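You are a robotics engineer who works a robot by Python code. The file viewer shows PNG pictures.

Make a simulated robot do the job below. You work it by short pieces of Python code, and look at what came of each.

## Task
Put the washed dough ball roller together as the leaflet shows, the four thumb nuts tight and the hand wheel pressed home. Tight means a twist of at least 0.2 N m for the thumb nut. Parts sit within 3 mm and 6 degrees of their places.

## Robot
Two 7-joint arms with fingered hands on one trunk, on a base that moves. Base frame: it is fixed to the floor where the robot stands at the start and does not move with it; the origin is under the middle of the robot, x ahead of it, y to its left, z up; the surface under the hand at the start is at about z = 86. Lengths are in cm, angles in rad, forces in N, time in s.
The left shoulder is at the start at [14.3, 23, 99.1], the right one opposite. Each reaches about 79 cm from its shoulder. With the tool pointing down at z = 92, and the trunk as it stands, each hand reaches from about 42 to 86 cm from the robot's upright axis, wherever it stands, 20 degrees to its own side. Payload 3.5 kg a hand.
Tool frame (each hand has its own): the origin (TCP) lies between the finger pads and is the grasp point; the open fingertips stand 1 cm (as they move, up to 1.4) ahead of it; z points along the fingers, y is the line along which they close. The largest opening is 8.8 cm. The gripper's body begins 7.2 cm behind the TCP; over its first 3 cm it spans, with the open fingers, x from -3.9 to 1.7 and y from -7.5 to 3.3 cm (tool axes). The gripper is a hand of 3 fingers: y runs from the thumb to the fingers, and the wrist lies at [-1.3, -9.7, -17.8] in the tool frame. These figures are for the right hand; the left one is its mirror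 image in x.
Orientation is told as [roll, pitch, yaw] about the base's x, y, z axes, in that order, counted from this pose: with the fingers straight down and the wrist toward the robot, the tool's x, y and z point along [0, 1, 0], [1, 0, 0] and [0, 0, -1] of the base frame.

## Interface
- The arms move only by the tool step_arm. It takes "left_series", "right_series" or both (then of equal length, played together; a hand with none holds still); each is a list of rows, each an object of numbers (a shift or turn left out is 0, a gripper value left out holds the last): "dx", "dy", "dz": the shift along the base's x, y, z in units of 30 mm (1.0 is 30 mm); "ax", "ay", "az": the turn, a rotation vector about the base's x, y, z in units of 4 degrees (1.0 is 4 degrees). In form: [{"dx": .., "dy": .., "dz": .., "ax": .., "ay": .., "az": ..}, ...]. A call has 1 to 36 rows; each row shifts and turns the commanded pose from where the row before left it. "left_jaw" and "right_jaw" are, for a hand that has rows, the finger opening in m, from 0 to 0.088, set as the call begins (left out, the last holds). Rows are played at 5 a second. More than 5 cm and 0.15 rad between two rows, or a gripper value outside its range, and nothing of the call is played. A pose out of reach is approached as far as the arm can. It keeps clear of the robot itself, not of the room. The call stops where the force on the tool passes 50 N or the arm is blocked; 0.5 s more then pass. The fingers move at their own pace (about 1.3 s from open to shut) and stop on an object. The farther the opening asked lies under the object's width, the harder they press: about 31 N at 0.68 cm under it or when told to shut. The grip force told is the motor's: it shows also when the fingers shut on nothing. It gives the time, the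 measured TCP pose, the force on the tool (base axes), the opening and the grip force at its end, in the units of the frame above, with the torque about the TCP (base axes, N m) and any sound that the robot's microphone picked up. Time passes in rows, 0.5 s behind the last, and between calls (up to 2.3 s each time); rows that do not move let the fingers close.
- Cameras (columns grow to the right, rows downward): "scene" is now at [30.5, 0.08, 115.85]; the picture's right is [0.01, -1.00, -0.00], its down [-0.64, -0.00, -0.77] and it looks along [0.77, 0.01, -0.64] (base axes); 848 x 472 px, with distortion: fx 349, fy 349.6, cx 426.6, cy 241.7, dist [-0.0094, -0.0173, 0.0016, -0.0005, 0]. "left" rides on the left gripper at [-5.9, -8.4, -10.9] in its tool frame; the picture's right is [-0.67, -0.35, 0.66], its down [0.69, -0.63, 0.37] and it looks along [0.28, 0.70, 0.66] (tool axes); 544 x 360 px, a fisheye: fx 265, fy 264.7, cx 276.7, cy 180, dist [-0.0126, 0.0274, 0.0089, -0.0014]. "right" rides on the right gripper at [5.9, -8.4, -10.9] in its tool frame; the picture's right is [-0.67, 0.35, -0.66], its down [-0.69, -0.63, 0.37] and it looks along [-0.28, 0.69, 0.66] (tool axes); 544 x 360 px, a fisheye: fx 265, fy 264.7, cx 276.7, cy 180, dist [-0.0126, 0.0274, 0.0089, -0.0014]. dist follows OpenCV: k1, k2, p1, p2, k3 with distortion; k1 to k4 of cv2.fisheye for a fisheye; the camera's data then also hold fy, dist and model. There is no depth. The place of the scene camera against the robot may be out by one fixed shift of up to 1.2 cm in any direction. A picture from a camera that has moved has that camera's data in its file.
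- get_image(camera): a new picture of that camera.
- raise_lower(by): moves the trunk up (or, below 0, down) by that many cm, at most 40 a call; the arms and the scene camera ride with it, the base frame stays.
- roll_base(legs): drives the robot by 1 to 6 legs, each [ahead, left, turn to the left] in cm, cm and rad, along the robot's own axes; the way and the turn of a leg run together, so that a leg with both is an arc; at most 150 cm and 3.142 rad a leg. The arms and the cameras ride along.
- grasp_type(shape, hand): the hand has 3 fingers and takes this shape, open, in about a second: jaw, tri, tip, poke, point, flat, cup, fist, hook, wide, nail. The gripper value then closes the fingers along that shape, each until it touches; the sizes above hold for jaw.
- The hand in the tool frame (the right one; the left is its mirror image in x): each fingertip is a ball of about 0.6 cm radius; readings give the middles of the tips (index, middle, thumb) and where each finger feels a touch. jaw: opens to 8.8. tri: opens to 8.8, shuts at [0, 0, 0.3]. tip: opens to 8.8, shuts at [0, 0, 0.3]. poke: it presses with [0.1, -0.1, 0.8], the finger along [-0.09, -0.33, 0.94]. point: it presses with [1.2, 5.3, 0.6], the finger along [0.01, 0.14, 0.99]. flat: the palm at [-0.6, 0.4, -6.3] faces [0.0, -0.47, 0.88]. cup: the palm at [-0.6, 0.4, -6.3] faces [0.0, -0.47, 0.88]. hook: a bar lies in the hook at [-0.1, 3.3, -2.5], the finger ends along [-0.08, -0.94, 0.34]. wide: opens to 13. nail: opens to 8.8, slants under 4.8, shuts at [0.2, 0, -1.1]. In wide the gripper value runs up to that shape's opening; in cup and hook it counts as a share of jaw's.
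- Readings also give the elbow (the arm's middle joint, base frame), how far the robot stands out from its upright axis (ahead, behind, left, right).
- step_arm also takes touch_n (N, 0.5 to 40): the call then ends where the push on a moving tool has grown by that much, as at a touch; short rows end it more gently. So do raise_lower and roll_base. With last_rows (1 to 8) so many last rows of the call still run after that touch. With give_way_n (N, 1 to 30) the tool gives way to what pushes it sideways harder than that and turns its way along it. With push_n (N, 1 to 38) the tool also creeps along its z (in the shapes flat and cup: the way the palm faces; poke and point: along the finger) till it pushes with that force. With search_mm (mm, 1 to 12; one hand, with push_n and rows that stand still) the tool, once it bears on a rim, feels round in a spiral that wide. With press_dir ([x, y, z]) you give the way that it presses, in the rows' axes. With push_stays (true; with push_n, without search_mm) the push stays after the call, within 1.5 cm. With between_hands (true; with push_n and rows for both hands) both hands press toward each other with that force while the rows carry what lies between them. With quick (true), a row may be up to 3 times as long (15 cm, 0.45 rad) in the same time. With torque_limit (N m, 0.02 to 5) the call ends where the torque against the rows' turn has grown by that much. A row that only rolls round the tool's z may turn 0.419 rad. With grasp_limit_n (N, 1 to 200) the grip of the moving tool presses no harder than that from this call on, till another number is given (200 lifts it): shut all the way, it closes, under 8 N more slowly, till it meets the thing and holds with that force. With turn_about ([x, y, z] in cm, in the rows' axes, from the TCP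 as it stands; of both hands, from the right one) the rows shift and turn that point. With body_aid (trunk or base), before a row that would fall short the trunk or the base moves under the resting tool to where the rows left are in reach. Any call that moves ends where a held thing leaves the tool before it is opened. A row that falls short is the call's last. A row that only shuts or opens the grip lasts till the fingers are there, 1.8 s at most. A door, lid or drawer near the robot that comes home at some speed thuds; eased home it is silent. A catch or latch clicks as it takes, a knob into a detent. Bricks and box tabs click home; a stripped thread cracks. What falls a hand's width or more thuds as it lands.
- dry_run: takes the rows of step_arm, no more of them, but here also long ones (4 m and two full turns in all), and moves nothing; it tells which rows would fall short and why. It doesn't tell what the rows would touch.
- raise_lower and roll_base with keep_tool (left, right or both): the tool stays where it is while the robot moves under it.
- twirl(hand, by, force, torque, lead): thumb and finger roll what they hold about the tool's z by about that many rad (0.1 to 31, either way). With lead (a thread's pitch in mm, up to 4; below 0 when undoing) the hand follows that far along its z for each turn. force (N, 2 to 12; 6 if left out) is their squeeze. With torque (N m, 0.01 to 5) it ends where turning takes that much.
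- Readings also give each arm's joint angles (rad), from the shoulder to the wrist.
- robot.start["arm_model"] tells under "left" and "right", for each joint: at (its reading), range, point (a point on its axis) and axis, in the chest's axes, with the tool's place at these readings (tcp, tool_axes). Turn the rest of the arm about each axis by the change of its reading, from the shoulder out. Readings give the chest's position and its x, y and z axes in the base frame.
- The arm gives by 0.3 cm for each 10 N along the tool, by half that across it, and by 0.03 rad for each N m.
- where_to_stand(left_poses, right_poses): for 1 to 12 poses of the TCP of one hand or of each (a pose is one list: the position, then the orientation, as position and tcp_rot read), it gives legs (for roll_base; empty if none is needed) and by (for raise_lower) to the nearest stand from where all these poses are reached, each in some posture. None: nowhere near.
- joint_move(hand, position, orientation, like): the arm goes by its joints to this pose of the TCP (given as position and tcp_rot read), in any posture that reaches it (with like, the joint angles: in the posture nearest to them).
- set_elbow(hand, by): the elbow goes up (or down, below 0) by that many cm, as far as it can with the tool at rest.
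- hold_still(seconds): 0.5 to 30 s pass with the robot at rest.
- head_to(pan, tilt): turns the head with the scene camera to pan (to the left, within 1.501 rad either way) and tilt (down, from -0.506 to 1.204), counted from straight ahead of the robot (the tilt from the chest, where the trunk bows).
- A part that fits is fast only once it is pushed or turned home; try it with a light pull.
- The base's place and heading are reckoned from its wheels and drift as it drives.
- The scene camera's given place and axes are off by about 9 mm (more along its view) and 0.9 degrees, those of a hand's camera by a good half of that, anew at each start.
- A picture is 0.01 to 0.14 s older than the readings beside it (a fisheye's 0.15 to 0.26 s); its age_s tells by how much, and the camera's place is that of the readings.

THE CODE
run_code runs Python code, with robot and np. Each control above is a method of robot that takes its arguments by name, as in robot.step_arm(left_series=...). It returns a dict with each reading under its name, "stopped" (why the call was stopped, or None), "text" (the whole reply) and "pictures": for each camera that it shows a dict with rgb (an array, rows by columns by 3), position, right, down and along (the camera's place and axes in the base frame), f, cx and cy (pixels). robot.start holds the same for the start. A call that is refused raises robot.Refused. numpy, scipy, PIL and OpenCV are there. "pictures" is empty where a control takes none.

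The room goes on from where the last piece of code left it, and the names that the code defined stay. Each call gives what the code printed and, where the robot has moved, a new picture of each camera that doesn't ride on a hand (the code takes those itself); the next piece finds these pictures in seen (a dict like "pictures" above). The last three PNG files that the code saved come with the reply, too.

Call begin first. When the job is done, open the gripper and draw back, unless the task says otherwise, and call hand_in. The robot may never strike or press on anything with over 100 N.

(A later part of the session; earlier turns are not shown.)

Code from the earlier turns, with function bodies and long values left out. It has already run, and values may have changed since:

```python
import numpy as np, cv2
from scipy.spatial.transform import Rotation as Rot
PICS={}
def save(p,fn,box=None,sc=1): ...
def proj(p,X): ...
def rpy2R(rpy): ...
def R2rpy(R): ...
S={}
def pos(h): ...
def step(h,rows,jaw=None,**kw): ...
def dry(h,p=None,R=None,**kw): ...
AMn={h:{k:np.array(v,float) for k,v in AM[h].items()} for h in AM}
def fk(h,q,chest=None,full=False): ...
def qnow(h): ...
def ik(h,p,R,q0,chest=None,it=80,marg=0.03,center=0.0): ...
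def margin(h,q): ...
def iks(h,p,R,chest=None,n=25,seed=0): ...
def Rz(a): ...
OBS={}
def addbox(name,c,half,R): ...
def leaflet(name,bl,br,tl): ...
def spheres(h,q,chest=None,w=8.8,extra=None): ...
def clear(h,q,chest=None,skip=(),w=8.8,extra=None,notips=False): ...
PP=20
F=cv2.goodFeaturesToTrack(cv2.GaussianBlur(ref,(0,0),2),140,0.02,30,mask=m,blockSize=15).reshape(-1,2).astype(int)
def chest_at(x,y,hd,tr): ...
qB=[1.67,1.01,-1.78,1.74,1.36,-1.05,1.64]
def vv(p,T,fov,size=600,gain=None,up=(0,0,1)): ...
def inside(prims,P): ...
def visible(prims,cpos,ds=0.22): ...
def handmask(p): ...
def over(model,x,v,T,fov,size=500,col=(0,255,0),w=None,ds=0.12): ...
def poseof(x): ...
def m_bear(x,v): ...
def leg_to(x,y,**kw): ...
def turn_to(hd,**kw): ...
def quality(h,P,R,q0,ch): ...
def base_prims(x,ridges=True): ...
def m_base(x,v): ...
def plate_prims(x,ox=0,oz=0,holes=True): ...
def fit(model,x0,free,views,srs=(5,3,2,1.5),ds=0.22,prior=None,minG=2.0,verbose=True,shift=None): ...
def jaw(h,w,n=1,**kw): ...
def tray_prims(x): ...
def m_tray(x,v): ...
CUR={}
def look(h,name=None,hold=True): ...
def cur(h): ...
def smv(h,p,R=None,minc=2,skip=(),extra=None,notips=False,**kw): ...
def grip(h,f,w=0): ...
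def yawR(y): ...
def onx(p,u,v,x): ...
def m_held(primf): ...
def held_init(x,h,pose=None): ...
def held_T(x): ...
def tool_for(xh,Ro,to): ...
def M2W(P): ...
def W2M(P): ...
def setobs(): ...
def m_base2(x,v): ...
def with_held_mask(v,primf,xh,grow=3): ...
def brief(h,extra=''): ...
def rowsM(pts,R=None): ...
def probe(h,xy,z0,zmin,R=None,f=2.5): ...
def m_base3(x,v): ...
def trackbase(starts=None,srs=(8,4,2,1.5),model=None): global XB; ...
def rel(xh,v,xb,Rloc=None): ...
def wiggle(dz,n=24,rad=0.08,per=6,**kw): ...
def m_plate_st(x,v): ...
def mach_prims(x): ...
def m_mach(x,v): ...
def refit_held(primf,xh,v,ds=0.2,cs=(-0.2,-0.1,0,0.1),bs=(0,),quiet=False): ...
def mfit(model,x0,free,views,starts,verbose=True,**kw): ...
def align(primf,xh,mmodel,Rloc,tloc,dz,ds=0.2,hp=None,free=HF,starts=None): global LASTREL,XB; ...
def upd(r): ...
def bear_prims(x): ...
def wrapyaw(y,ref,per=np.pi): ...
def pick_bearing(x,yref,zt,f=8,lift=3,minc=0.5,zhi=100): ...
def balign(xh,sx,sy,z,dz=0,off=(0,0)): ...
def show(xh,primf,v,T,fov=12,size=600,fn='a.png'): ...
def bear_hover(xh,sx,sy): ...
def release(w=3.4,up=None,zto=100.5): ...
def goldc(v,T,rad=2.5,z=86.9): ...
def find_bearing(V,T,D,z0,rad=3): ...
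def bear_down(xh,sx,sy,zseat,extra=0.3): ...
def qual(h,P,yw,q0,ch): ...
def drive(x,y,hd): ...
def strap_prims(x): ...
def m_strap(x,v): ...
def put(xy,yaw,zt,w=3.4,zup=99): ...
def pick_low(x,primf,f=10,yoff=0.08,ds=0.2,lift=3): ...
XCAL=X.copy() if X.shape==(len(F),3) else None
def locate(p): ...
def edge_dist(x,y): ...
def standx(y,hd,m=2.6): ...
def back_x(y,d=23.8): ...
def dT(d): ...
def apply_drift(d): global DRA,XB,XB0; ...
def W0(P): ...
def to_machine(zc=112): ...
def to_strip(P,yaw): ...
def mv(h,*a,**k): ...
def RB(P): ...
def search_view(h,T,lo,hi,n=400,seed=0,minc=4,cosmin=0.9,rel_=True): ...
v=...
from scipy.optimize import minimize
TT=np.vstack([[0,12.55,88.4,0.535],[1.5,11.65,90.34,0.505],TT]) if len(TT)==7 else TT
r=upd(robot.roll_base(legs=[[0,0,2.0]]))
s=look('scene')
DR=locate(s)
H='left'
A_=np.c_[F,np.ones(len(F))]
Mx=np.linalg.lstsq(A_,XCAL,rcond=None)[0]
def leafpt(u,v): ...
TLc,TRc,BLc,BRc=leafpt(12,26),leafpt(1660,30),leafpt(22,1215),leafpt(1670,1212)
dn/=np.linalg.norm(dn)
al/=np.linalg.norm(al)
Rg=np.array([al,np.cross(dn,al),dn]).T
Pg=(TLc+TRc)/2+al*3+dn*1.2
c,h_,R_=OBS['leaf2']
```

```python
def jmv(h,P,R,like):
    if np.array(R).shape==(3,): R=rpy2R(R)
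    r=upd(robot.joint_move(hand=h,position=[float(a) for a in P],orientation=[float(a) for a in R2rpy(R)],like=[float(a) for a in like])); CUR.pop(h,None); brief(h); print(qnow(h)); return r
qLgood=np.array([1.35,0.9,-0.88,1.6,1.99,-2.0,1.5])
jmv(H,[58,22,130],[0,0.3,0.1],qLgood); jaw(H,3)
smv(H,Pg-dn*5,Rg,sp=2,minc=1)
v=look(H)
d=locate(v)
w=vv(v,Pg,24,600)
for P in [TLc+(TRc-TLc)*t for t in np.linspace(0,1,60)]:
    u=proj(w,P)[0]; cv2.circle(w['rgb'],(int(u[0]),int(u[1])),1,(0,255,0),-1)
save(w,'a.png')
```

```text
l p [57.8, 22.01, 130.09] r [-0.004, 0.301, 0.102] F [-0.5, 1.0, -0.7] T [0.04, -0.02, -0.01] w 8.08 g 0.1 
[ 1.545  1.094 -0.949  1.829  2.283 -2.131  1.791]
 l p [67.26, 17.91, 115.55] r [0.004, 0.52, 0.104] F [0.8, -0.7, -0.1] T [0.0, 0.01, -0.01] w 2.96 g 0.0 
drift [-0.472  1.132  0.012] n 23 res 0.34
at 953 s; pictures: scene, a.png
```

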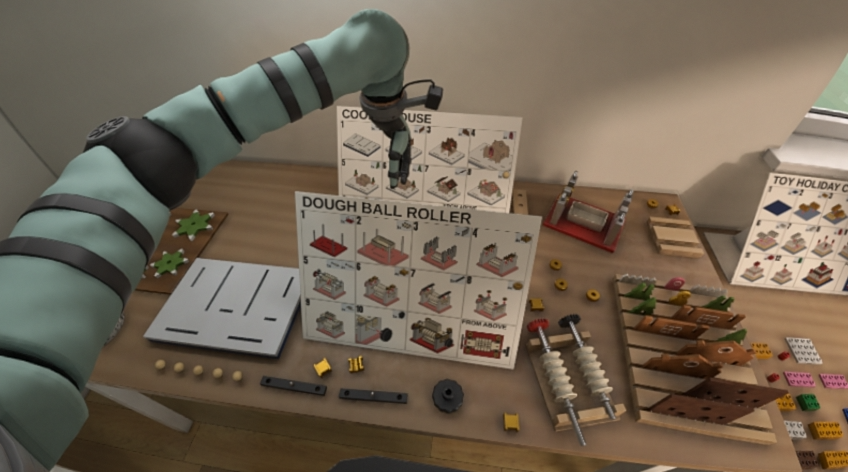

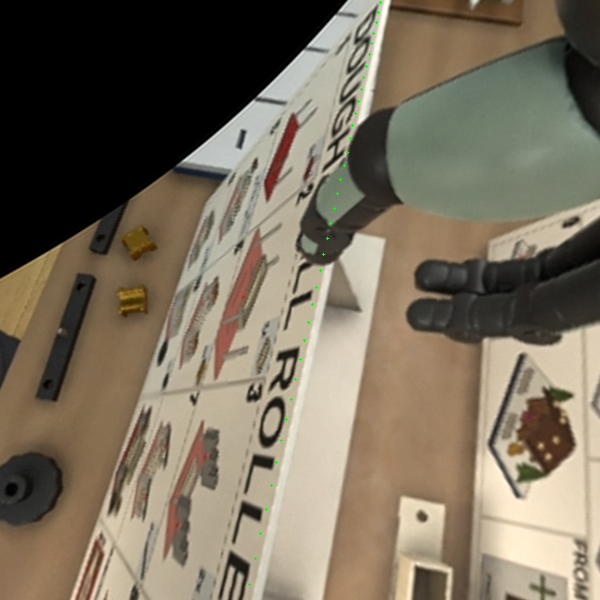

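```python
Pg2=Pg+Rg[:,1]*0.35
r=mv(H,Pg2,Rg,sp=0.5,touch_n=3)
if not r['stopped']:
    step(H,[{}]*2,jaw=0.9,grasp_limit_n=12); brief(H); print(S.get('left_touch'),S['left_fingertips'])
    grip(H,12); print(S.get('left_touch'),S['left_mean force'])
    r=mv(H,d=[0,0,0.6],sp=0.06,touch_n=5); upd(robot.hold_still(seconds=0.6)); print(S['left_mean force'],S['left_ft_torque'],S.get('left_touch'))
```

```text
l p [64.73, 17.61, 111.16] r [-0.006, 0.519, 0.1] F [0.4, -0.6, -0.7] T [-0.01, 0.03, -0.01] w 2.96 g 0.1 
 l p [64.74, 17.61, 111.19] r [-0.006, 0.519, 0.1] F [0.4, -0.4, -0.2] T [0.03, 0.01, 0.01] w 0.99 g 0.1 
None [[-0.68, 1.0, 0.34], [0.69, 0.93, 0.35], [-0.05, -1.19, 0.27]]
 l p [64.75, 17.6, 111.14] r [-0.006, 0.519, 0.1] F [-0.9, 0.0, -0.1] T [0.02, -0.02, 0.04] w 0.03 g 11.9 
   tips [[-0.67, 0.4, 0.24], [0.78, 0.43, 0.35], [0.0, -0.62, 0.16]]
[[-0.72, 0.22, 0.31], [0.72, 0.08, 0.3], [0.06, -0.29, 0.21]] [-0.03, -0.39, 0.35]
 l p [64.82, 17.49, 111.84] r [-0.005, 0.518, 0.1] F [0.7, 0.0, -1.7] T [0.0, -0.02, 0.02] w 0.0 g 12.5 
[0.01, -0.13, -2.21] [0.02, -0.05, -0.02] [[-0.82, 0.01, 0.39], [0.75, 0.14, 0.28], [-0.05, -0.29, 0.27]]
at 961 s; pictures: scene
```

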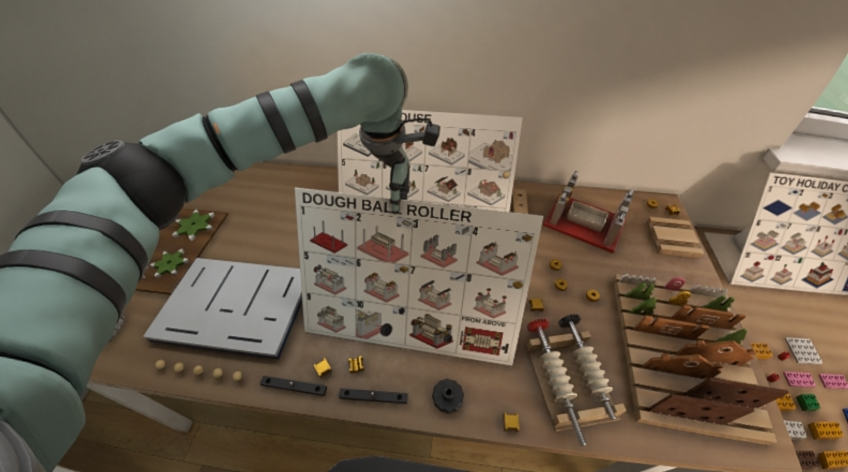

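```python
mv(H,d=[0,0,-0.62],sp=0.1); jaw(H,3,n=4); CUR.pop(H,None)
s=look('scene'); d=locate(s); print('before',DR)
LEAF0=dict(TL=TLc,TR=TRc,BL=BLc,BR=BRc,DR=np.array(DR))
v=look(H); w=vv(v,Pg,24,600)
Pc=(TLc+TRc)/2+dn*2.4+Rg[:,1]*0.3
mv(H,Pc-dn*1.2,Rg,sp=0.6,touch_n=3); mv(H,Pc,Rg,sp=0.4,touch_n=3)
step(H,[{}]*2,jaw=0.9,grasp_limit_n=200); grip(H,200); print(S.get('left_touch'),S['left_mean force'])
```

```text
l p [64.96, 17.54, 111.25] r [-0.006, 0.519, 0.097] F [1.6, 0.4, -0.5] T [-0.02, -0.01, -0.02] w 0.0 g 12.1 
drift [-0.447  1.266  0.014] n 135 res 0.05
before [-0.6502  1.1645  0.0107]
 l p [65.16, 14.63, 111.08] r [-0.004, 0.53, 0.108] F [-0.1, -0.5, 0.5] T [0.02, -0.01, -0.01] w 3.1 g 0.1 
 l p [64.58, 14.58, 110.09] r [-0.005, 0.53, 0.108] F [0.2, -0.3, -0.4] T [-0.01, -0.01, -0.03] w 3.1 g 0.1 
 l p [64.61, 14.6, 109.98] r [-0.005, 0.528, 0.11] F [0.6, 0.6, -0.7] T [0.05, -0.03, 0.06] w 0.0 g 31.1 
   tips [[-0.62, 0.54, 0.33], [0.66, 0.57, 0.34], [0.01, -0.37, 0.12]]
[[-0.72, 0.25, 0.34], [0.75, 0.23, 0.3], [-0.01, -0.04, 0.18]] [-0.17, 0.11, -0.02]
at 972 s; pictures: scene
```

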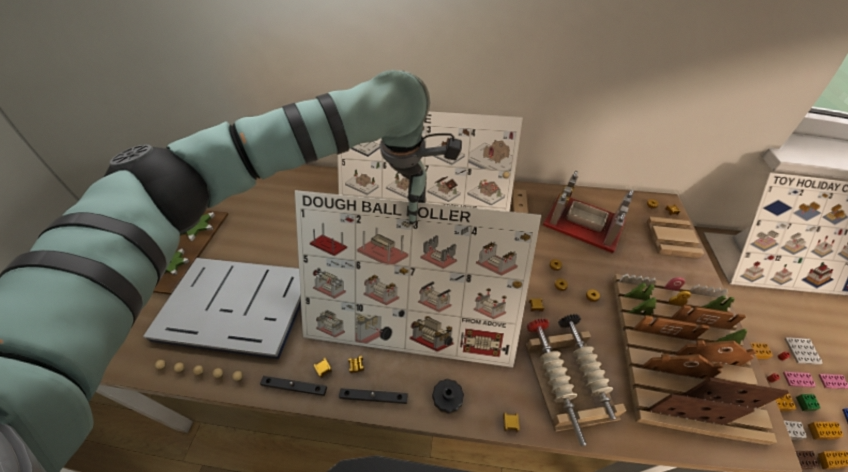

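```python
import inspect,time
r=robot.hold_still(seconds=0.5)
print(r['text'])
names=[k for k,v in globals().items() if inspect.isfunction(v)]
print(names)
```

```text
time_s: 972.5
left_position: [64.61, 14.58, 109.98]
left_tcp_rot: [-0.005, 0.528, 0.11]
left_ft_force: [-0.3, -0.5, 1.5]
left_mean force: [0.09, 0.4, 0.24]
left_ft_torque: [0.02, -0.05, 0.03]
left_gripper_width: 0.0
left_gripper_force: 30.7
left_shape: tri
left_fingertips: [[-0.62, 0.54, 0.33], [0.66, 0.57, 0.34], [0.01, -0.37, 0.12]]
left_touch: [[-0.7, 0.14, 0.32], [0.7, 0.16, 0.26], [-0.07, -0.08, 0.21]]
left_joint angles: [1.304, 0.634, -1.093, 1.382, 1.92, -1.906, 1.578]
left_elbow: [43.95, 35.69, 128.85]
right_position: [63.25, -16.83, 150.01]
right_tcp_rot: [0.002, 0.004, 0.117]
right_ft_force: [-0.2, 0.0, 0.6]
right_mean force: [-0.12, 0.29, 0.0]
right_ft_torque: [-0.02, 0.02, 0.0]
right_gripper_width: 4.93
right_gripper_force: 0.0
right_shape: tri
right_fingertips: [[0.69, 3.16, 0.33], [-0.82, 3.1, 0.35], [0.04, -3.22, 0.33]]
right_joint angles: [1.799, 1.068, -0.667, 1.529, 2.471, -2.604, 1.855]
right_elbow: [45.41, -37.28, 147.26]
trunk travel left (down, up): [-39.1, 6.4]
robot x, y, heading: [15.89, -0.18, 0.113]
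stands out: [56.9, 25.5, 39.5, 47.7]
chest position: [13.46, -0.47, 131.94]
chest axes: [[0.9937, 0.111, -0.0141], [-0.111, 0.9938, 0.0004], [0.014, 0.0012, 0.9999]]
head pan, tilt: [0.15, 0.85]
['pic', 'save', 'K', 'Rc', 'ray', 'onz', 'proj', 'tri', 'ortho', 'rpy2R', 'R2rpy', 'upd', 'pos', 'ori', 'brief', 'mkrows', 'step', 'delta', 'dry', 'goto', 'rotax', 'chest_now', 'fk', 'qnow', 'ik', 'margin', 'iks', 'ony', 'Rz', 'addbox', 'leaflet', 'spheres', 'clear', 'sim', 'ok', 'sgo', 'snap', 'campose', 'calposes', 'sheet', 'least_squares', 'plane_pts', 'rect', 'match', 'adj', 'BA', 'fuse', 'look', 'chest_at', 'yawrange', 'viewpose', 'vv', 'map_coordinates', 'Box', 'Cyl', 'inside', 'samples', 'visible', 'handmask', 'fit', 'over', 'poseof', 'bear_prims', 'm_bear', 'standx', 'quality', 'edge_dist', 'leg_to', 'turn_to', 'back_x', 'base_prims', 'm_base', 'plate_prims', 'm_plate_st', 'jaw', 'tray_prims', 'm_tray', '_look', 'cur', 'mv', 'smv', 'grip', 'yawR', 'onx', 'm_held', 'held_init', 'held_T', 'tool_for', 'mfit', 'M2W', 'W2M', 'setobs', 'm_base2', 'with_held_mask', 'rel', 'rowsM', 'probe', '_upd', 'm_base3', 'trackbase', 'align', 'wiggle', 'mach_prims', 'm_mach', 'refit_held', '_upd2', 'wrapyaw', 'pick_bearing', 'balign', 'show', 'bear_hover', 'release', 'goldc', 'find_bearing', 'bear_down', 'qual', 'drive', 'strap_prims', 'm_strap', 'put', 'pick_low', 'locate', 'dT', 'apply_drift', 'W0', 'to_machine', 'to_strip', '_mv', 'RB', 'search_view', 'minimize', 'leafpt', 'jmv']
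at 972 s; pictures: scene
```

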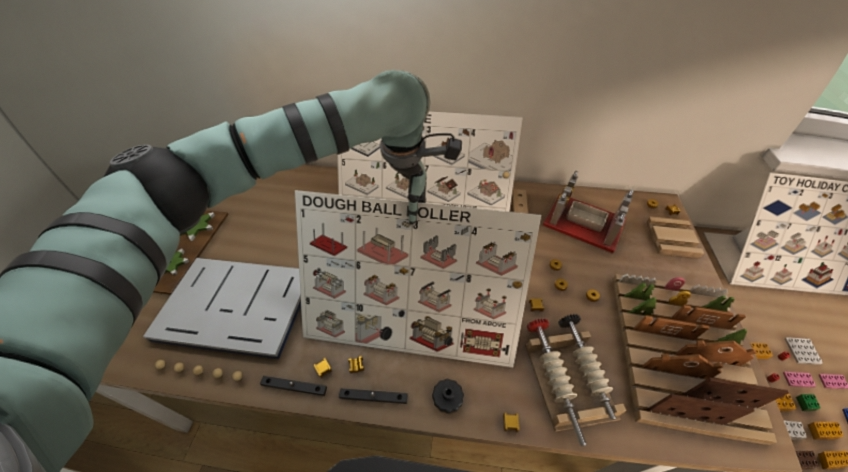

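```python
print(LEAF0)
axL=np.array([-0.102,0.995,0]); P0=np.array([50.55,13.05,86.1])
def arc(h,P0,ax,ang,n,**kw):
    p,R=cur(h); rows=[]; pp=p.copy()
    for i in range(1,n+1):
        Q=Rot.from_rotvec(ax*ang*i/n).as_matrix(); pn=P0+Q@(p-P0); d=(pn-pp)/3; pp=pn
        a=np.degrees(ax*ang/n)/4
        rows.append(dict(dx=float(d[0]),dy=float(d[1]),dz=float(d[2]),ax=float(a[0]),ay=float(a[1]),az=float(a[2])))
    return rows,pp,Q@R
rows,pe,Re=arc('left',P0,axL,-0.33,20)
print(pe,R2rpy(Re)); print(robot.dry_run(left_series=rows)['text'])
```

```text
{'TL': array([ 63.3916,  35.6025, 112.5129]), 'TR': array([ 67.6586,  -6.2542, 112.3644]), 'BL': array([48.3548, 33.976 , 86.2502]), 'BR': array([52.7105, -7.8726, 86.2563]), 'DR': array([-0.6502,  1.1645,  0.0107])}
[ 56.0611  13.6976 113.4858] [-0.0026  0.1924  0.1035]
every row is in reach
left fingertips at the last pose, as now bent (base frame): [[56.5, 13.0, 113.0], [56.4, 14.4, 113.0], [55.6, 13.6, 113.2]]
at 972 s; pictures: scene
```

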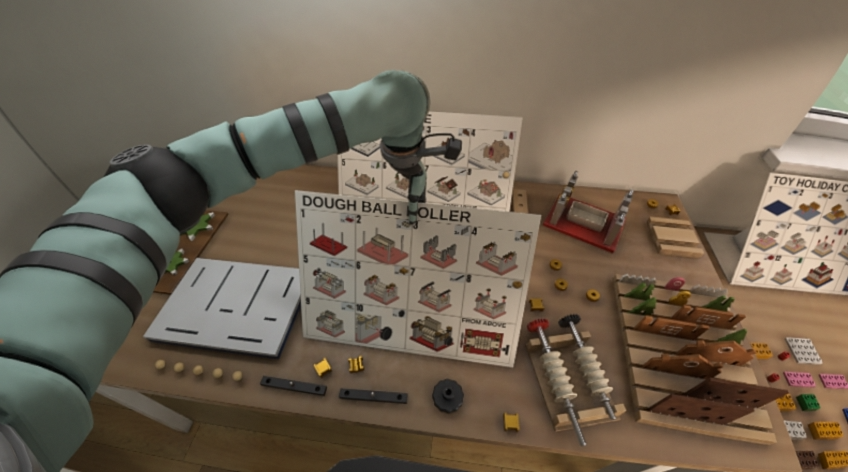

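```python
for k in range(2):
    rows,pe,Re=arc('left',P0,axL,-0.165,10)
    r=step('left',rows,touch_n=12); CUR['left']=(pe,Re); brief('left')
    upd(robot.hold_still(seconds=1.0)); print(S['left_mean force'],S['left_fingertips'],S['left_touch'])
    if r['stopped']: break
p=look('left'); save(p,'a.png',sc=1.5)
```

```text
l p [60.4, 14.23, 111.91] r [0.001, 0.363, 0.111] F [0.8, -0.2, -2.6] T [-0.05, -0.05, 0.0] w 0.0 g 31.4 
[-0.19, 0.41, -2.54] [[-0.62, 0.54, 0.33], [0.66, 0.57, 0.34], [0.01, -0.37, 0.12]] [[-0.64, 0.23, 0.29], [0.65, 0.15, 0.3], [-0.04, -0.04, 0.23]]
 l p [56.04, 13.72, 113.27] r [0.002, 0.199, 0.11] F [0.2, 0.8, -3.4] T [0.0, 0.0, -0.03] w 0.0 g 30.7 
[0.19, 0.17, -2.79] [[-0.75, 0.55, 0.35], [0.84, 0.5, 0.28], [0.02, -0.41, 0.19]] [[-0.8, 0.25, 0.36], [0.81, 0.14, 0.26], [0.07, -0.09, 0.17]]
at 980 s; pictures: scene, a.png
```

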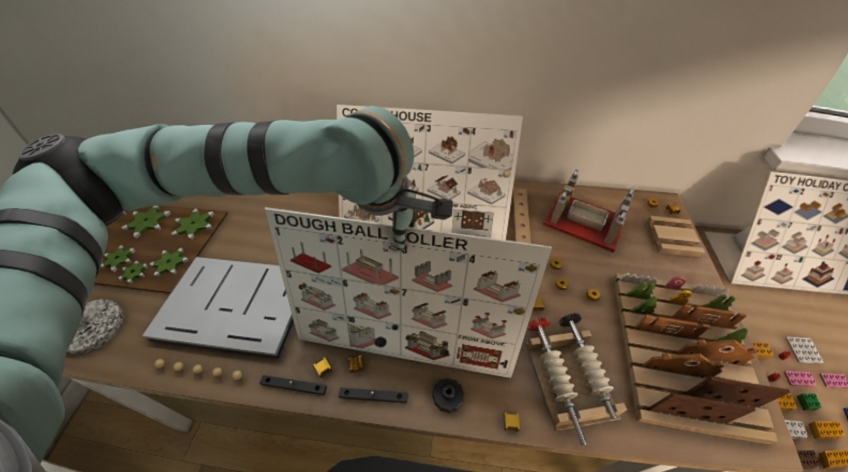

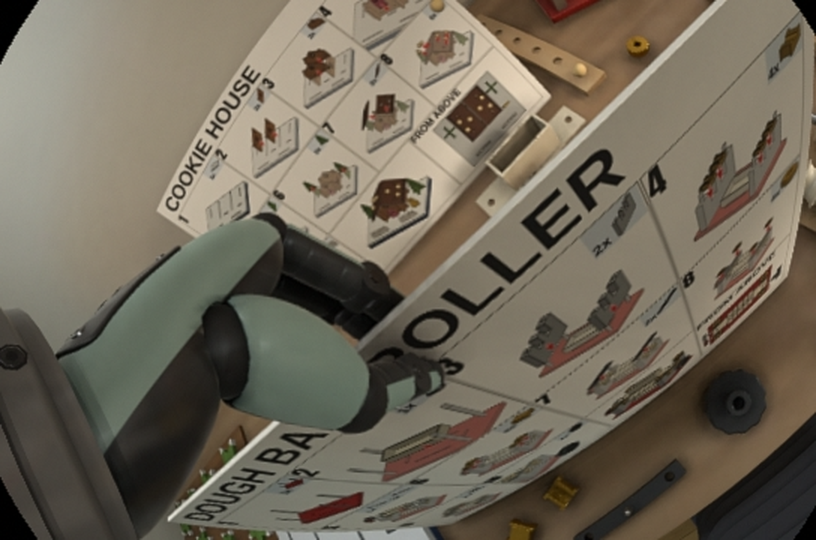

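```python
pL0=look('left')
mv('left',d=[0,0,1.5],sp=0.4); upd(robot.hold_still(seconds=2.0)); print(S['left_mean force'],S['left_fingertips'],S['left_touch'])
p=look('left'); save(p,'a.png',sc=1.5)
```

```text
l p [55.99, 13.77, 114.83] r [0.002, 0.199, 0.11] F [-0.5, 0.6, -3.3] T [0.0, -0.03, -0.03] w 0.0 g 31.2 
[0.2, -0.12, -2.73] [[-0.81, 0.36, 0.28], [0.84, 0.5, 0.28], [0.02, -0.41, 0.19]] [[-0.7, 0.06, 0.36], [0.8, 0.2, 0.26], [0.14, -0.09, 0.24]]
at 984 s; pictures: scene, a.png
```

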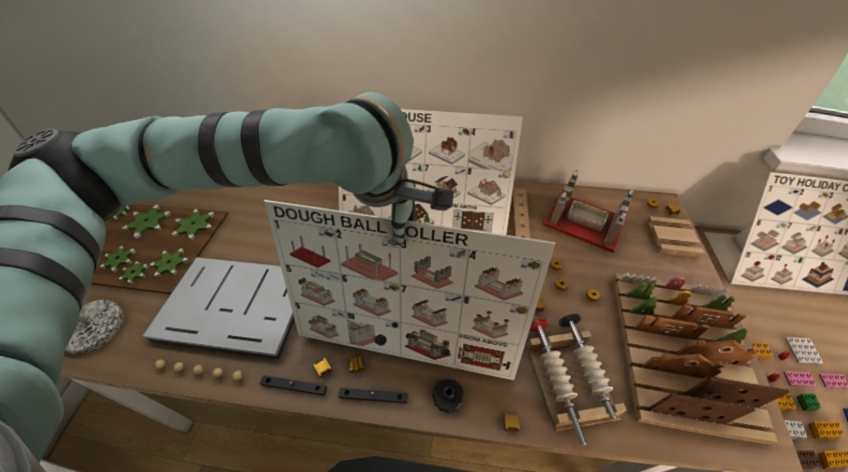

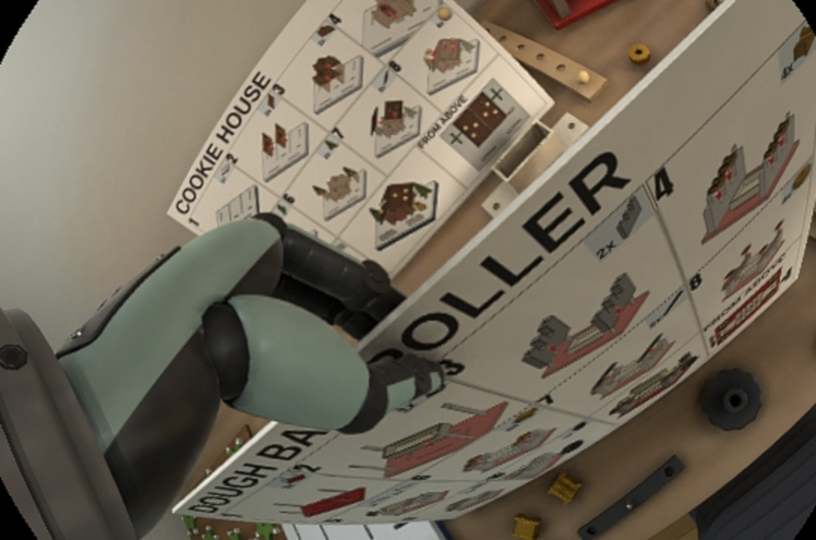

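```python
ps=[p]
for i in range(4):
    upd(robot.hold_still(seconds=6.0)); print(S['time_s'],S['left_mean force'],S['left_fingertips'],S['left_touch'],S['left_gripper_force'])
p2=look('left'); 
save(np.hstack([pL0['rgb'][150:330,170:400],p['rgb'][150:330,170:400],p2['rgb'][150:330,170:400]]),'a.png',sc=2.2)
```

```text
989.9 [-0.07, 0.07, -2.72] [[-0.81, 0.36, 0.28], [0.84, 0.5, 0.28], [0.1, -0.48, 0.18]] [[-0.66, 0.12, 0.31], [0.7, 0.08, 0.25], [-0.02, -0.1, 0.2]] 31.4
995.9 [0.07, -0.01, -2.74] [[-0.66, 0.47, 0.38], [0.84, 0.5, 0.28], [0.1, -0.48, 0.18]] [[-0.71, 0.12, 0.33], [0.82, 0.22, 0.28], [0.07, -0.17, 0.22]] 31.1
1001.9 [0.01, -0.03, -2.6] [[-0.66, 0.47, 0.38], [0.87, 0.51, 0.22], [0.1, -0.48, 0.18]] [[-0.69, 0.07, 0.22], [0.8, 0.1, 0.22], [0.11, -0.28, 0.19]] 31.6
1007.9 [0.07, -0.01, -2.75] [[-0.66, 0.47, 0.38], [0.87, 0.51, 0.22], [0.1, -0.48, 0.18]] [[-0.71, 0.11, 0.28], [0.89, 0.16, 0.16], [0.15, -0.23, 0.2]] 30.5
at 1008 s; pictures: scene, a.png
```

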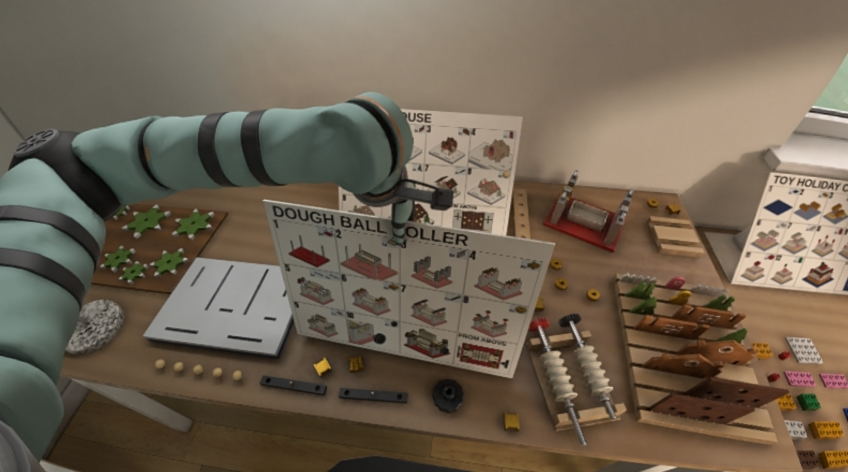

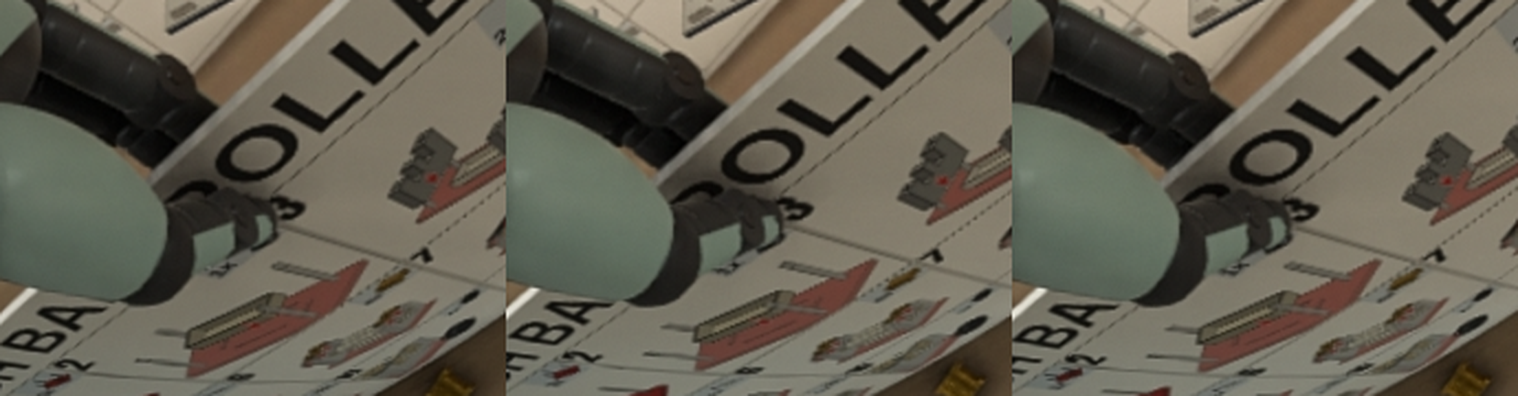

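```python
print(TT)
mv('left',d=[0,0,7],sp=0.8)
t0=S['time_s']
r=upd(robot.roll_base(legs=[[-36,0,0]],touch_n=15)); brief('left'); print(S['robot x, y, heading'],S['time_s']-t0)
CUR.clear()
p=look('left'); save(p,'a.png',sc=1.5)
```

```text
[[  0.      12.55    88.4      0.535 ]
 [  1.5     11.65    90.34     0.505 ]
 [  7.5      8.3     97.93     0.379 ]
 [ 13.5      5.1    104.99     0.271 ]
 [ 19.5      2.25   111.7      0.179 ]
 [ 25.5      0.36   117.76     0.109 ]
 [ 33.5     -1.9    126.19     0.04  ]
 [ 39.4     -2.6    131.9      0.016 ]
 [ 43.5     -2.9    136.07     0.0036]]
 l p [55.99, 13.63, 121.88] r [0.002, 0.201, 0.11] F [-1.0, 0.4, -1.4] T [-0.01, 0.0, 0.0] w 0.0 g 31.3 
 l p [19.51, 10.01, 121.88] r [0.003, 0.2, 0.119] F [0.0, -0.6, -2.9] T [-0.01, -0.02, -0.01] w 0.0 g 31.3 
[-20.56, -4.26, 0.12] 8.099999999999909
at 1019 s; pictures: scene, a.png
```

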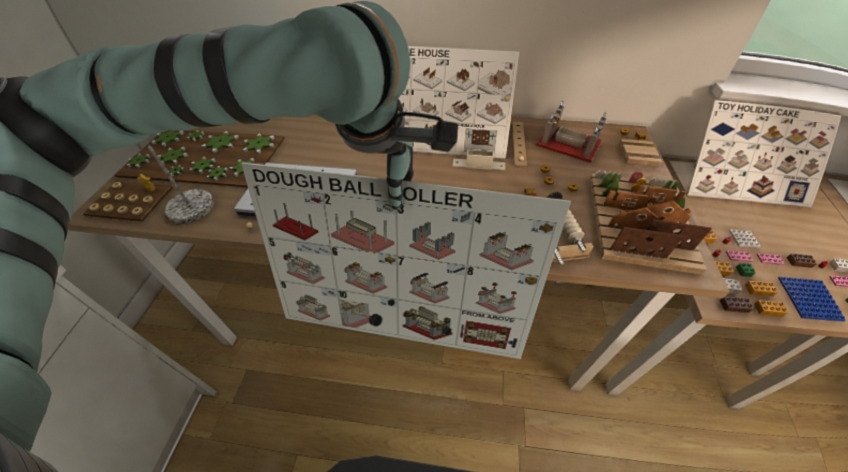

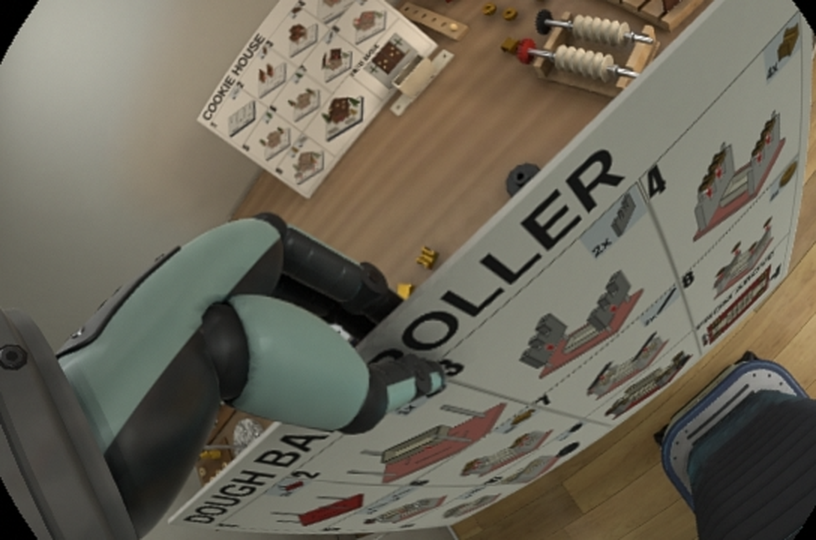

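```python
print(qB,qLgood)
am=robot.start['arm_model']; print(am['left'])
print(qnow('left'),qnow('right'))
```

```text
[1.67, 1.01, -1.78, 1.74, 1.36, -1.05, 1.64] [ 1.35  0.9  -0.88  1.6   1.99 -2.    1.5 ]
{'at': [2.41972, 1.42297, -1.06343, 1.96175, 2.5323, -2.24903, 1.92213], 'range': [[-1.15192, 2.96706], [-0.40143, 2.56563], [-2.56563, 2.56563], [0.03491, 2.51327], [-2.86234, 2.86234], [-2.86234, 2.86234], [-3.00197, 3.00197]], 'point': [[3.56, 17.3, 0.0], [4.86, 23.01, 3.34], [7.42, 29.92, 8.56], [13.84, 44.23, 22.94], [15.07, 37.57, 29.74], [15.71, 20.56, 39.13], [20.42, 20.56, 36.3]], 'axis': [[0.0013, -0.9553, -0.2955], [-0.7533, -0.1953, 0.6281], [-0.2836, -0.7651, -0.5781], [0.9467, -0.1275, -0.2958], [-0.033, 0.8751, -0.4829], [-0.8476, 0.2969, -0.4399], [-0.8573, -0.0001, 0.5148]], 'slides': [False, False, False, False, False, False, False], 'tcp': [31.36, 19.29, 26.28], 'tool_axes': [[-0.0007, 1.0, -0.0011], [0.9271, 0.0011, 0.3749], [0.3749, -0.0007, -0.9271]]}
[ 1.501  0.929 -1.084  2.061  1.977 -2.     2.082] [ 1.803  1.066 -0.668  1.522  2.471 -2.606  1.855]
at 1019 s; pictures: none, as the robot has not moved
```

```python
CH0=chest_at(0,0,0,0.3)
Z=np.array([0,0,1.])
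def lframe(psi,lam,side=1):
    # psi: direction of top edge near->far ; side=+1 printed face to the left of that direction
    e=np.array([np.cos(psi),np.sin(psi),0]); n=side*np.array([-np.sin(psi),np.cos(psi),0])
    dS=-np.cos(lam)*Z+np.sin(lam)*n; nS=np.cos(lam)*n+np.sin(lam)*Z
    return e,n,dS,nS
def gripR(e,dS,nS,thumb_printed,al,off=0):
    # off: tool rolled about the edge by this much more lean
    n_=np.cos(off)*nS-np.sin(off)*dS; d_=np.cos(off)*dS+np.sin(off)*nS
    y=-n_ if thumb_printed else n_; z=np.cos(al)*d_+np.sin(al)*e
    return np.stack([np.cross(y,z),y,z],1)
def tabclear(h,q,ch,xe):
    C,Rr,N=spheres(h,q,ch,2.0); c=np.array([xe+35,0,84.25]);half=np.array([35,100,1.75])
    d=np.abs(C-c)-half; dist=np.linalg.norm(np.maximum(d,0),axis=1)+np.minimum(d.max(1),0)-Rr
    return dist.min()
def bestik(h,P,R,xe,n=14):
    sols=iks(h,P,R,CH0,n=n); out=[]
    for q in sols: out.append((min(tabclear(h,q,CH0,xe)/20,margin(h,q).min()),tabclear(h,q,CH0,xe),q))
    out.sort(key=lambda a:-a[0]); return out
np.set_printoptions(precision=2,suppress=True,linewidth=160)
for psi in (0.3,):
  e,n,dS,nS=lframe(psi,0.19,1)
  for h,tp in (('left',True),('right',False)):
    for y in (-12,0,12):
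      for x in (52,60,64,68):
        for al in (0.5,0.8):
            P=np.array([x,y,27.8]); o=bestik(h,P,gripR(e,dS,nS,tp,al),28,n=8)
            print(h,x,y,al,[(round(a[0],2),round(a[1],1),a[2]) for a in o[:1]])
```

```text
left 52 -12 0.5 [(np.float64(-0.02), np.float64(-0.4), array([ 1.24, -0.13, -1.48,  0.55,  0.24, -0.61,  0.48]))]
left 52 -12 0.8 [(np.float64(0.05), np.float64(0.9), array([ 1.17, -0.28, -1.59,  0.32, -0.27, -0.67,  0.87]))]
left 60 -12 0.5 []
left 60 -12 0.8 []
left 64 -12 0.5 []
left 64 -12 0.8 []
left 68 -12 0.5 []
left 68 -12 0.8 []
left 52 0 0.5 [(np.float64(-0.0), np.float64(-0.0), array([ 1.11,  0.34, -1.42,  1.14,  0.19, -0.74,  0.5 ]))]
left 52 0 0.8 [(np.float64(0.24), np.float64(4.7), array([ 0.55, -0.11, -0.39,  1.07, -0.54, -0.39, -0.52]))]
left 60 0 0.5 [(np.float64(-0.07), np.float64(-1.3), array([ 1.25,  0.21, -1.38,  0.74,  0.4 , -0.47,  0.17]))]
left 60 0 0.8 [(np.float64(0.13), np.float64(2.8), array([ 0.85, -0.28,  0.15,  0.72, -0.28, -0.19, -1.25]))]
left 64 0 0.5 []
left 64 0 0.8 [(np.float64(-0.02), np.float64(-0.3), array([ 1.15, -0.18,  0.14,  0.26, -1.87, -0.08,  0.46]))]
left 68 0 0.5 []
left 68 0 0.8 []
left 52 12 0.5 [(np.float64(0.02), np.float64(0.4), array([ 0.98,  0.65, -1.31,  1.36,  0.15, -0.61,  0.37]))]
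left 52 12 0.8 [(np.float64(0.27), np.float64(5.3), array([ 0.4 ,  0.01, -0.16,  1.3 ,  0.28, -0.38, -1.42]))]
left 60 12 0.5 [(np.float64(0.1), np.float64(2.0), array([ 0.86,  0.35, -0.63,  1.03,  0.6 , -0.58, -0.73]))]
left 60 12 0.8 [(np.float64(0.19), np.float64(3.8), array([ 0.66, -0.  , -0.04,  1.03,  0.43, -0.37, -1.59]))]
left 64 12 0.5 [(np.float64(0.02), np.float64(0.5), array([ 1.02,  0.32, -0.7 ,  0.78,  0.78, -0.48, -0.87]))]
left 64 12 0.8 [(np.float64(0.13), np.float64(2.6), array([ 0.83, -0.06,  0.18,  0.83,  0.6 , -0.36, -1.93]))]
left 68 12 0.5 []
left 68 12 0.8 [(np.float64(0.03), np.float64(0.6), array([ 1.05,  0.02,  0.15,  0.47, -2.33,  0.22,  0.8 ]))]
right 52 -12 0.5 [(np.float64(0.16), np.float64(3.2), array([ 0.7 ,  0.26, -0.1 ,  0.93,  1.72, -1.23, -2.11]))]
right 52 -12 0.8 [(np.float64(0.2), np.float64(4.0), array([ 0.61,  0.16,  0.07,  0.92, -1.95,  1.18, -0.08]))]
right 60 -12 0.5 []
right 60 -12 0.8 []
right 64 -12 0.5 []
right 64 -12 0.8 []
right 68 -12 0.5 []
right 68 -12 0.8 []
right 52 0 0.5 [(np.float64(0.13), np.float64(2.6), array([ 0.8 ,  0.14, -0.36,  0.86, -1.99,  0.92,  0.57]))]
right 52 0 0.8 [(np.float64(0.18), np.float64(3.6), array([ 0.68,  0.05, -0.19,  0.86, -1.79,  0.85,  0.06]))]
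right 60 0 0.5 []
right 60 0 0.8 []
right 64 0 0.5 []
right 64 0 0.8 []
right 68 0 0.5 []
right 68 0 0.8 []
right 52 12 0.5 [(np.float64(0.02), np.float64(0.5), array([ 1.09, -0.14, -0.35,  0.33, -1.76,  0.7 ,  0.39]))]
right 52 12 0.8 [(np.float64(0.1), np.float64(2.0), array([ 0.95, -0.16, -0.23,  0.39, -1.44,  0.64, -0.22]))]
right 60 12 0.5 []
right 60 12 0.8 []
right 64 12 0.5 []
right 64 12 0.8 []
right 68 12 0.5 []
right 68 12 0.8 []
at 1019 s; pictures: none, as the robot has not moved
```

```python
def cfg(x,farh,sA,sB,side=1):
    # table frame: edge at X=0, X into the table.  x=[qL7,qR7,bx,hd,psi,alL,alR,offL,offR,Bx,By]
    qL,qR=x[:7],x[7:14]; bx,hd,psi,alL,alR,oL,oR,Bx,By=x[14:]
    ch=chest_at(bx,0,hd,0.3); e,n,dS,nS=lframe(psi,0.19,side)
    B=np.array([Bx,By,27.8]); A=B-e*(sB-sA)
    PL,PR=(B,A) if farh=='left' else (A,B)
    RL=gripR(e,dS,nS,side==1,alL,oL); RR=gripR(e,dS,nS,side!=1,alR,oR)
    far=B+e*(42-sB)+dS*27.6
    return ch,PL,RL,PR,RR,far
def tabd(h,q,ch):
    C,Rr,N=spheres(h,q,ch,2.0); p,R,pts,ax=fk(h,q,ch,True)
    C=np.vstack([C[-11:],pts[1]]); Rr=np.r_[Rr[-11:],7.5]
    c=np.array([35,0,84.25]);half=np.array([35,100,1.75])
    d=np.abs(C-c)-half; return np.linalg.norm(np.maximum(d,0),axis=1)+np.minimum(d.max(1),0)-Rr
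def solve(farh,sA,sB,psi,q0L,q0R,side=1,almax=0.8,offm=0.2,clr=3.0):
    def eq(x):
        ch,PL,RL,PR,RR,far=cfg(x,farh,sA,sB,side); o=[]
        for h,q,P,R in (('left',x[:7],PL,RL),('right',x[7:14],PR,RR)):
            p,Rt=fk(h,q,ch); o+=list((p-P)/20)+list(Rot.from_matrix(Rt@R.T).as_rotvec())
        return np.array(o)
    def ineq(x):
        ch=chest_at(x[14],0,x[15],0.3)
        return np.r_[tabd('left',x[:7],ch)-clr,tabd('right',x[7:14],ch)-clr,[-(x[14]+24.5*np.cos(x[15])+14*abs(np.sin(x[15])))-3]]/20
    rg=AMn['left']['range']; bq=[(a+0.15,b-0.15) for a,b in rg]; bq[3]=(0.5,2.3)
    aL=(0.3,almax if farh=='left' else 1.2); aR=(0.3,almax if farh=='right' else 1.2)
    b=bq+bq+[(-60,-20),(-0.6,0.6),(psi,psi+1e-3),aL,aR,(-offm,offm),(-offm,offm),(0,60),(-50,50)]
    x0=np.r_[q0L,q0R,-30,0,psi,0.7,0.7,0,0,34,8]
    sc=np.r_[np.ones(14),20,np.ones(6),20,20]
    r=minimize(lambda y:-cfg(y*sc,farh,sA,sB,side)[5][0]/20,x0/sc,method='SLSQP',bounds=[(l/s,u/s) for (l,u),s in zip(b,sc)],constraints=[dict(type='eq',fun=lambda y:eq(y*sc)),dict(type='ineq',fun=lambda y:ineq(y*sc))],options=dict(maxiter=80,ftol=1e-4))
    x=r.x*sc; return x,cfg(x,farh,sA,sB,side)[5],np.abs(eq(x)).max(),ineq(x).min()
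qa=[0.66,0,-0.04,1.03,0.43,-0.37,-1.59]; qb=[0.68,0.05,-0.19,0.86,-1.79,0.85,0.06]
t=time.time()
for farh in('left','right'):
  for psi in (0.15,0.35):
    x,far,e,i=solve(farh,1.5,12.5,psi,qa,qb); print(farh,psi,'far',far,round(e,3),round(i,3),'\n  ',x[:7],x[7:14],x[14:],round(time.time()-t))
```

```text
left 0.15 far [65.15 23.17  0.7 ] 0.0 0.0 
   [ 0.94  0.01  0.16  0.66  0.84 -0.44 -2.21] [ 0.93 -0.25 -0.04  0.5  -1.92  0.34  0.2 ] [-29.26   0.02   0.15   0.8    0.78   0.06  -0.2   36.76  13.61] 2
left 0.35 far [62.94 27.16  0.7 ] 0.0 0.0 
   [ 0.92 -0.01  0.18  0.65  1.13 -0.27 -2.38] [ 0.93 -0.21  0.17  0.52 -2.11  0.69 -0.14] [-29.06   0.01   0.35   0.8    0.87  -0.12  -0.2   37.01  12.14] 3
right 0.15 far [61.84 -3.13  0.7 ] 0.0 0.0 
   [ 0.97 -0.25 -0.5   0.53  0.11 -0.25 -0.75] [ 0.89  0.12  0.22  0.63 -2.08  0.91  0.01] [-29.24   0.     0.15   0.49   0.8   -0.2   -0.2   33.45 -12.69] 5
right 0.35 far [56.94  4.73  0.7 ] 0.0 -0.0 
   [ 1.03 -0.24 -0.77  0.5  -0.17 -0.35  0.06] [ 0.89  0.13  0.24  0.63 -2.2   1.09 -0.11] [-29.95   0.03   0.35   0.39   0.8   -0.2   -0.2   31.02 -10.28] 7
at 1019 s; pictures: none, as the robot has not moved
```

```python
# leaflet body frame: a along width from near end, b backward, c up ; side=+1: printed face (-b) to the left of a
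def LR(psi,th,roll=0,side=1):
    # columns: world directions of a,b,c
    M=Rz(psi)@Rot.from_euler('y',th).as_matrix()@Rot.from_euler('x',roll).as_matrix()
    return np.stack([M[:,0],-side*M[:,1],M[:,2]],1)
dSb=np.array([0,-0.5,-0.866]); nSb=np.array([0,-0.866,0.5]); Gp=np.array([2.5,13.8,23.9]); Gc=np.array([21,8.4,8.3])
def cfg1(x,h,side,tp,th,zb):
    q=x[:7]; bx,hd,psi,al,off,X,Y=x[7:]
    M=LR(psi,th,0,side); 
    F1=M@(np.array([42,0,0])-Gp); F2=M@(np.array([42,19.3,0])-Gp)
    P=np.array([X,Y,zb-min(F1[2],F2[2])]); R=gripR(M[:,0],M@dSb,M@nSb,tp,al,off)
    return chest_at(bx,0,hd,0.3),P,R,P+F1,P+F2
def solve1(h,side,tp,th,zb,q0,alr=(0,1.8),offm=0.15,clr=4.0,psir=(-0.25,0.25),hdr=(-0.5,0.5),el=0.6):
    def eq(x):
        ch,P,R,_,_=cfg1(x,h,side,tp,th,zb); p,Rt=fk(h,x[:7],ch); return np.r_[(p-P)/20,Rot.from_matrix(Rt@R.T).as_rotvec()]
    def ineq(x):
        ch=chest_at(x[7],0,x[8],0.3)
        return np.r_[tabd(h,x[:7],ch)-clr,[-(x[7]+24.5*np.cos(x[8])+14*abs(np.sin(x[8])))-3]]/20
    rg=AMn['left']['range']; bq=[(a+0.15,b-0.15) for a,b in rg]; bq[3]=(el,2.3)
    b=bq+[(-60,-20),hdr,psir,alr,(-offm,offm),(0,70),(-60,60)]
    sg=1 if h=='left' else -1
    x0=np.r_[q0,-32,0,0,np.mean(alr),0,40,15*sg]; sc=np.r_[np.ones(7),20,np.ones(4),20,20]
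    def f(y):
        o=cfg1(y*sc,h,side,tp,th,zb); return -(o[3][0]+o[4][0])/40
    r=minimize(f,x0/sc,method='SLSQP',bounds=[(l/s,u/s) for (l,u),s in zip(b,sc)],constraints=[dict(type='eq',fun=lambda y:eq(y*sc)),dict(type='ineq',fun=lambda y:ineq(y*sc))],options=dict(maxiter=100,ftol=1e-4))
    x=r.x*sc; return x,cfg1(x,h,side,tp,th,zb),np.abs(eq(x)).max()
for side in(1,-1):
  for tp in (True,False):
    for alr in ((0,0.9),(0,1.8)):
      best=None
      for q0 in (qa,qb,[0.9,0.3,-0.7,1.0,1.5,-1,1.0]):
        x,o,e=solve1('left',side,tp,0.75,3.5,q0,alr)
        if e<0.01 and (best is None or o[3][0]+o[4][0]>best[1][3][0]+best[1][4][0]): best=(x,o)
      if best: x,o=best; print(side,tp,alr,'F1',o[3],'F2',o[4],'P',o[1],'\n    ',x[:7],x[7:])
```

```text
1 True (0, 0.9) F1 [42.93 35.47  3.5 ] F2 [43.68 16.18  3.5 ] P [30.86 21.19 47.91] 
     [ 1.19  0.12  0.18  1.15  1.18 -2.19 -0.99] [-32.35   0.12   0.04   0.9   -0.15  30.86  21.19]
1 True (0, 1.8) F1 [54.63 24.43  3.5 ] F2 [58.75  5.57  3.5 ] P [45.25  8.26 47.91] 
     [ 0.99  0.52  0.63  0.89 -2.54  0.97  0.46] [-44.17  -0.5    0.21   1.8   -0.15  45.25   8.26]
1 False (0, 0.9) F1 [59.26 34.49  3.5 ] F2 [54.49 15.79  3.5 ] P [43.63 24.24 47.91] 
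     [ 1.03  0.47  0.64  0.85 -0.72 -1.    1.56] [-44.25  -0.5   -0.25   0.9    0.15  43.63  24.24]
1 False (0, 1.8) F1 [64.41 24.68  3.5 ] F2 [59.63  5.98  3.5 ] P [48.77 14.43 47.91] 
     [ 1.03  0.47  0.63  0.66  1.44  0.25 -0.77] [-44.25  -0.5   -0.25   1.64   0.15  48.77  14.43]
-1 True (0, 0.9) F1 [44.78  1.17  3.5 ] F2 [47.02 20.34  3.5 ] P [33.86 16.35 47.91] 
     [ 1.04  0.46  0.62  1.13  0.41 -2.16  2.5 ] [-44.27  -0.5   -0.12   0.9   -0.15  33.86  16.35]
-1 True (0, 1.8) F1 [55.15 16.62  3.5 ] F2 [59.93 35.32  3.5 ] P [46.35 33.11 47.91] 
     [ 1.19  0.12  0.16  0.83 -0.52 -0.88  2.69] [-32.21   0.12  -0.25   1.8   -0.15  46.35  33.11]
-1 False (0, 0.9) F1 [57.28  2.94  3.5 ] F2 [52.51 21.64  3.5 ] P [41.65 13.2  47.91] 
     [ 1.19  0.12  0.17  0.86 -2.36  0.99  1.59] [-32.25   0.12   0.25   0.9    0.15  41.65  13.2 ]
-1 False (0, 1.8) F1 [64.41  1.66  3.5 ] F2 [59.63 20.36  3.5 ] P [48.77 11.91 47.91] 
     [ 1.03  0.47  0.64  0.65 -0.78  0.19 -0.08] [-44.26  -0.5    0.25   1.79   0.15  48.77  11.91]
at 1019 s; pictures: none, as the robot has not moved
```

```python
upd(robot.hold_still(seconds=0.5)); brief('left'); print(S['robot x, y, heading'], S['left_mean force'], S['trunk travel left (down, up)'])
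def simrel(h,q,way,n=12):
    # way: list of (P,R,travel) in robot frame
    out=[]
    for (Pa,Ra,ta),(Pb,Rb,tb) in zip(way[:-1],way[1:]):
        Ra=rpy2R(Ra) if np.array(Ra).shape==(3,) else Ra; Rb=rpy2R(Rb) if np.array(Rb).shape==(3,) else Rb
        rv=Rot.from_matrix(Rb@Ra.T).as_rotvec(); em=0; mm=9
        for t in np.linspace(0,1,n+1)[1:]:
            ch=chest_at(0,0,0,ta+(tb-ta)*t)
            q,e=ik(h,np.array(Pa)*(1-t)+np.array(Pb)*t,Rot.from_rotvec(rv*t).as_matrix()@Ra,q,ch,it=40,center=0.15); em=max(em,e); mm=min(mm,margin(h,q).min())
        print(Pb,'err',round(em,2),'margin',round(mm,2),q,'elbow',fk(h,q,ch,True)[2][3])
    return q
def W2R(P): bx,by,bh=S['robot x, y, heading']; return Rz(-bh)@(np.array(P,float)-[bx,by,0])
print(W2R(pos('left')))
way=[(W2R(pos('left')),[0,0.2,0],39.1),([47,20,100],[0,0.2,-0.3],39.1),([47,20,61],[0,0.2,-0.3],0.3),([52,30,45],[0,0.2,-1.27],0.3),([52,30,27.5],[0,0.2,-1.27],0.3),([54.5,21.7,24],[0,0.53,-1.27],0.3)]
q=simrel('left',qnow('left'),way)
```

```text
l p [19.48, 10.01, 121.89] r [0.003, 0.2, 0.119] F [-0.4, -0.7, -3.3] T [0.03, -0.01, 0.0] w 0.0 g 30.7 
[-20.55, -4.26, 0.12] [-0.12, 0.03, -3.02] [-39.2, 6.2]
[ 41.45   9.38 121.89]
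[47, 20, 100] err 0.0 margin 0.47 [ 0.88  0.97 -1.04  1.79  1.33 -1.33  1.09] elbow [ 22.74  44.31 122.86]
[47, 20, 61] err 0.0 margin 0.06 [ 1.01  1.33 -0.66  2.46  1.4  -1.65  1.52] elbow [31.15 49.71 79.72]
[52, 30, 45] err 0.0 margin 0.1 [ 0.74  1.17 -0.58  1.71  1.73 -1.15 -0.52] elbow [27.28 48.85 73.21]
[52, 30, 27.5] err 0.0 margin 0.85 [ 0.78  0.72 -0.58  1.01  1.62 -0.99 -1.08] elbow [28.31 39.56 63.54]
[54.5, 21.7, 24] err 0.0 margin 0.61 [ 1.06  0.4  -0.8   0.64  1.18 -1.01 -0.66] elbow [35.05 28.33 62.8 ]
at 1020 s; pictures: scene
```

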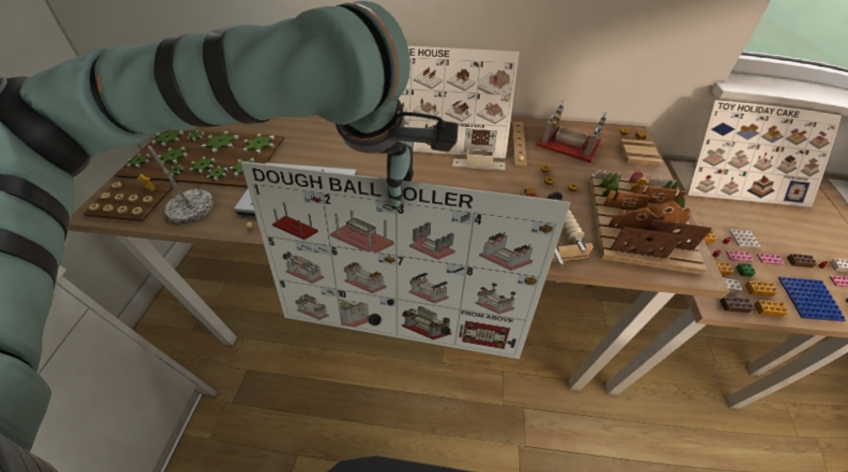

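```python
leg_to(-33,12,touch_n=15); CUR.clear(); print(S['robot x, y, heading']); brief('left')
def RR(rpy): return Rz(S['robot x, y, heading'][2])@rpy2R(rpy)
print(dry('right',RB([45,-32,95]),RR([0,0,0])))
print(dry('left',RB([47,20,88]),RR([0,0.2,-0.3])))
print(list(OBS.keys()))
```

```text
[-32.79, 11.55, 0.116]
 l p [7.2, 26.0, 121.88] r [0.003, 0.198, 0.119] F [-0.2, 0.1, -2.9] T [0.03, -0.05, -0.03] w 0.0 g 30.9 
every row is in reach
right fingertips at the last pose, as now bent (base frame): [[18.6, -13.9, 94.7], [18.8, -15.4, 94.7], [12.4, -15.3, 94.7]]
every row is in reach
left fingertips at the last pose, as now bent (base frame): [[11.7, 35.8, 87.6], [12.1, 37.4, 87.6], [11.0, 36.9, 87.9]]
['leaf1', 'leaf2', 'leaf3', 'table', 'wall', 'sill', 'rack', 'rollers', 'pole', 'white', 'base', 'rack2', 'rack3', 'rack0', 'stud-1-1', 'stud-11', 'stud1-1', 'stud11', 'pl-1', 'stand', 'pl1', 'foot1', 'apron']
at 1024 s; pictures: scene
```

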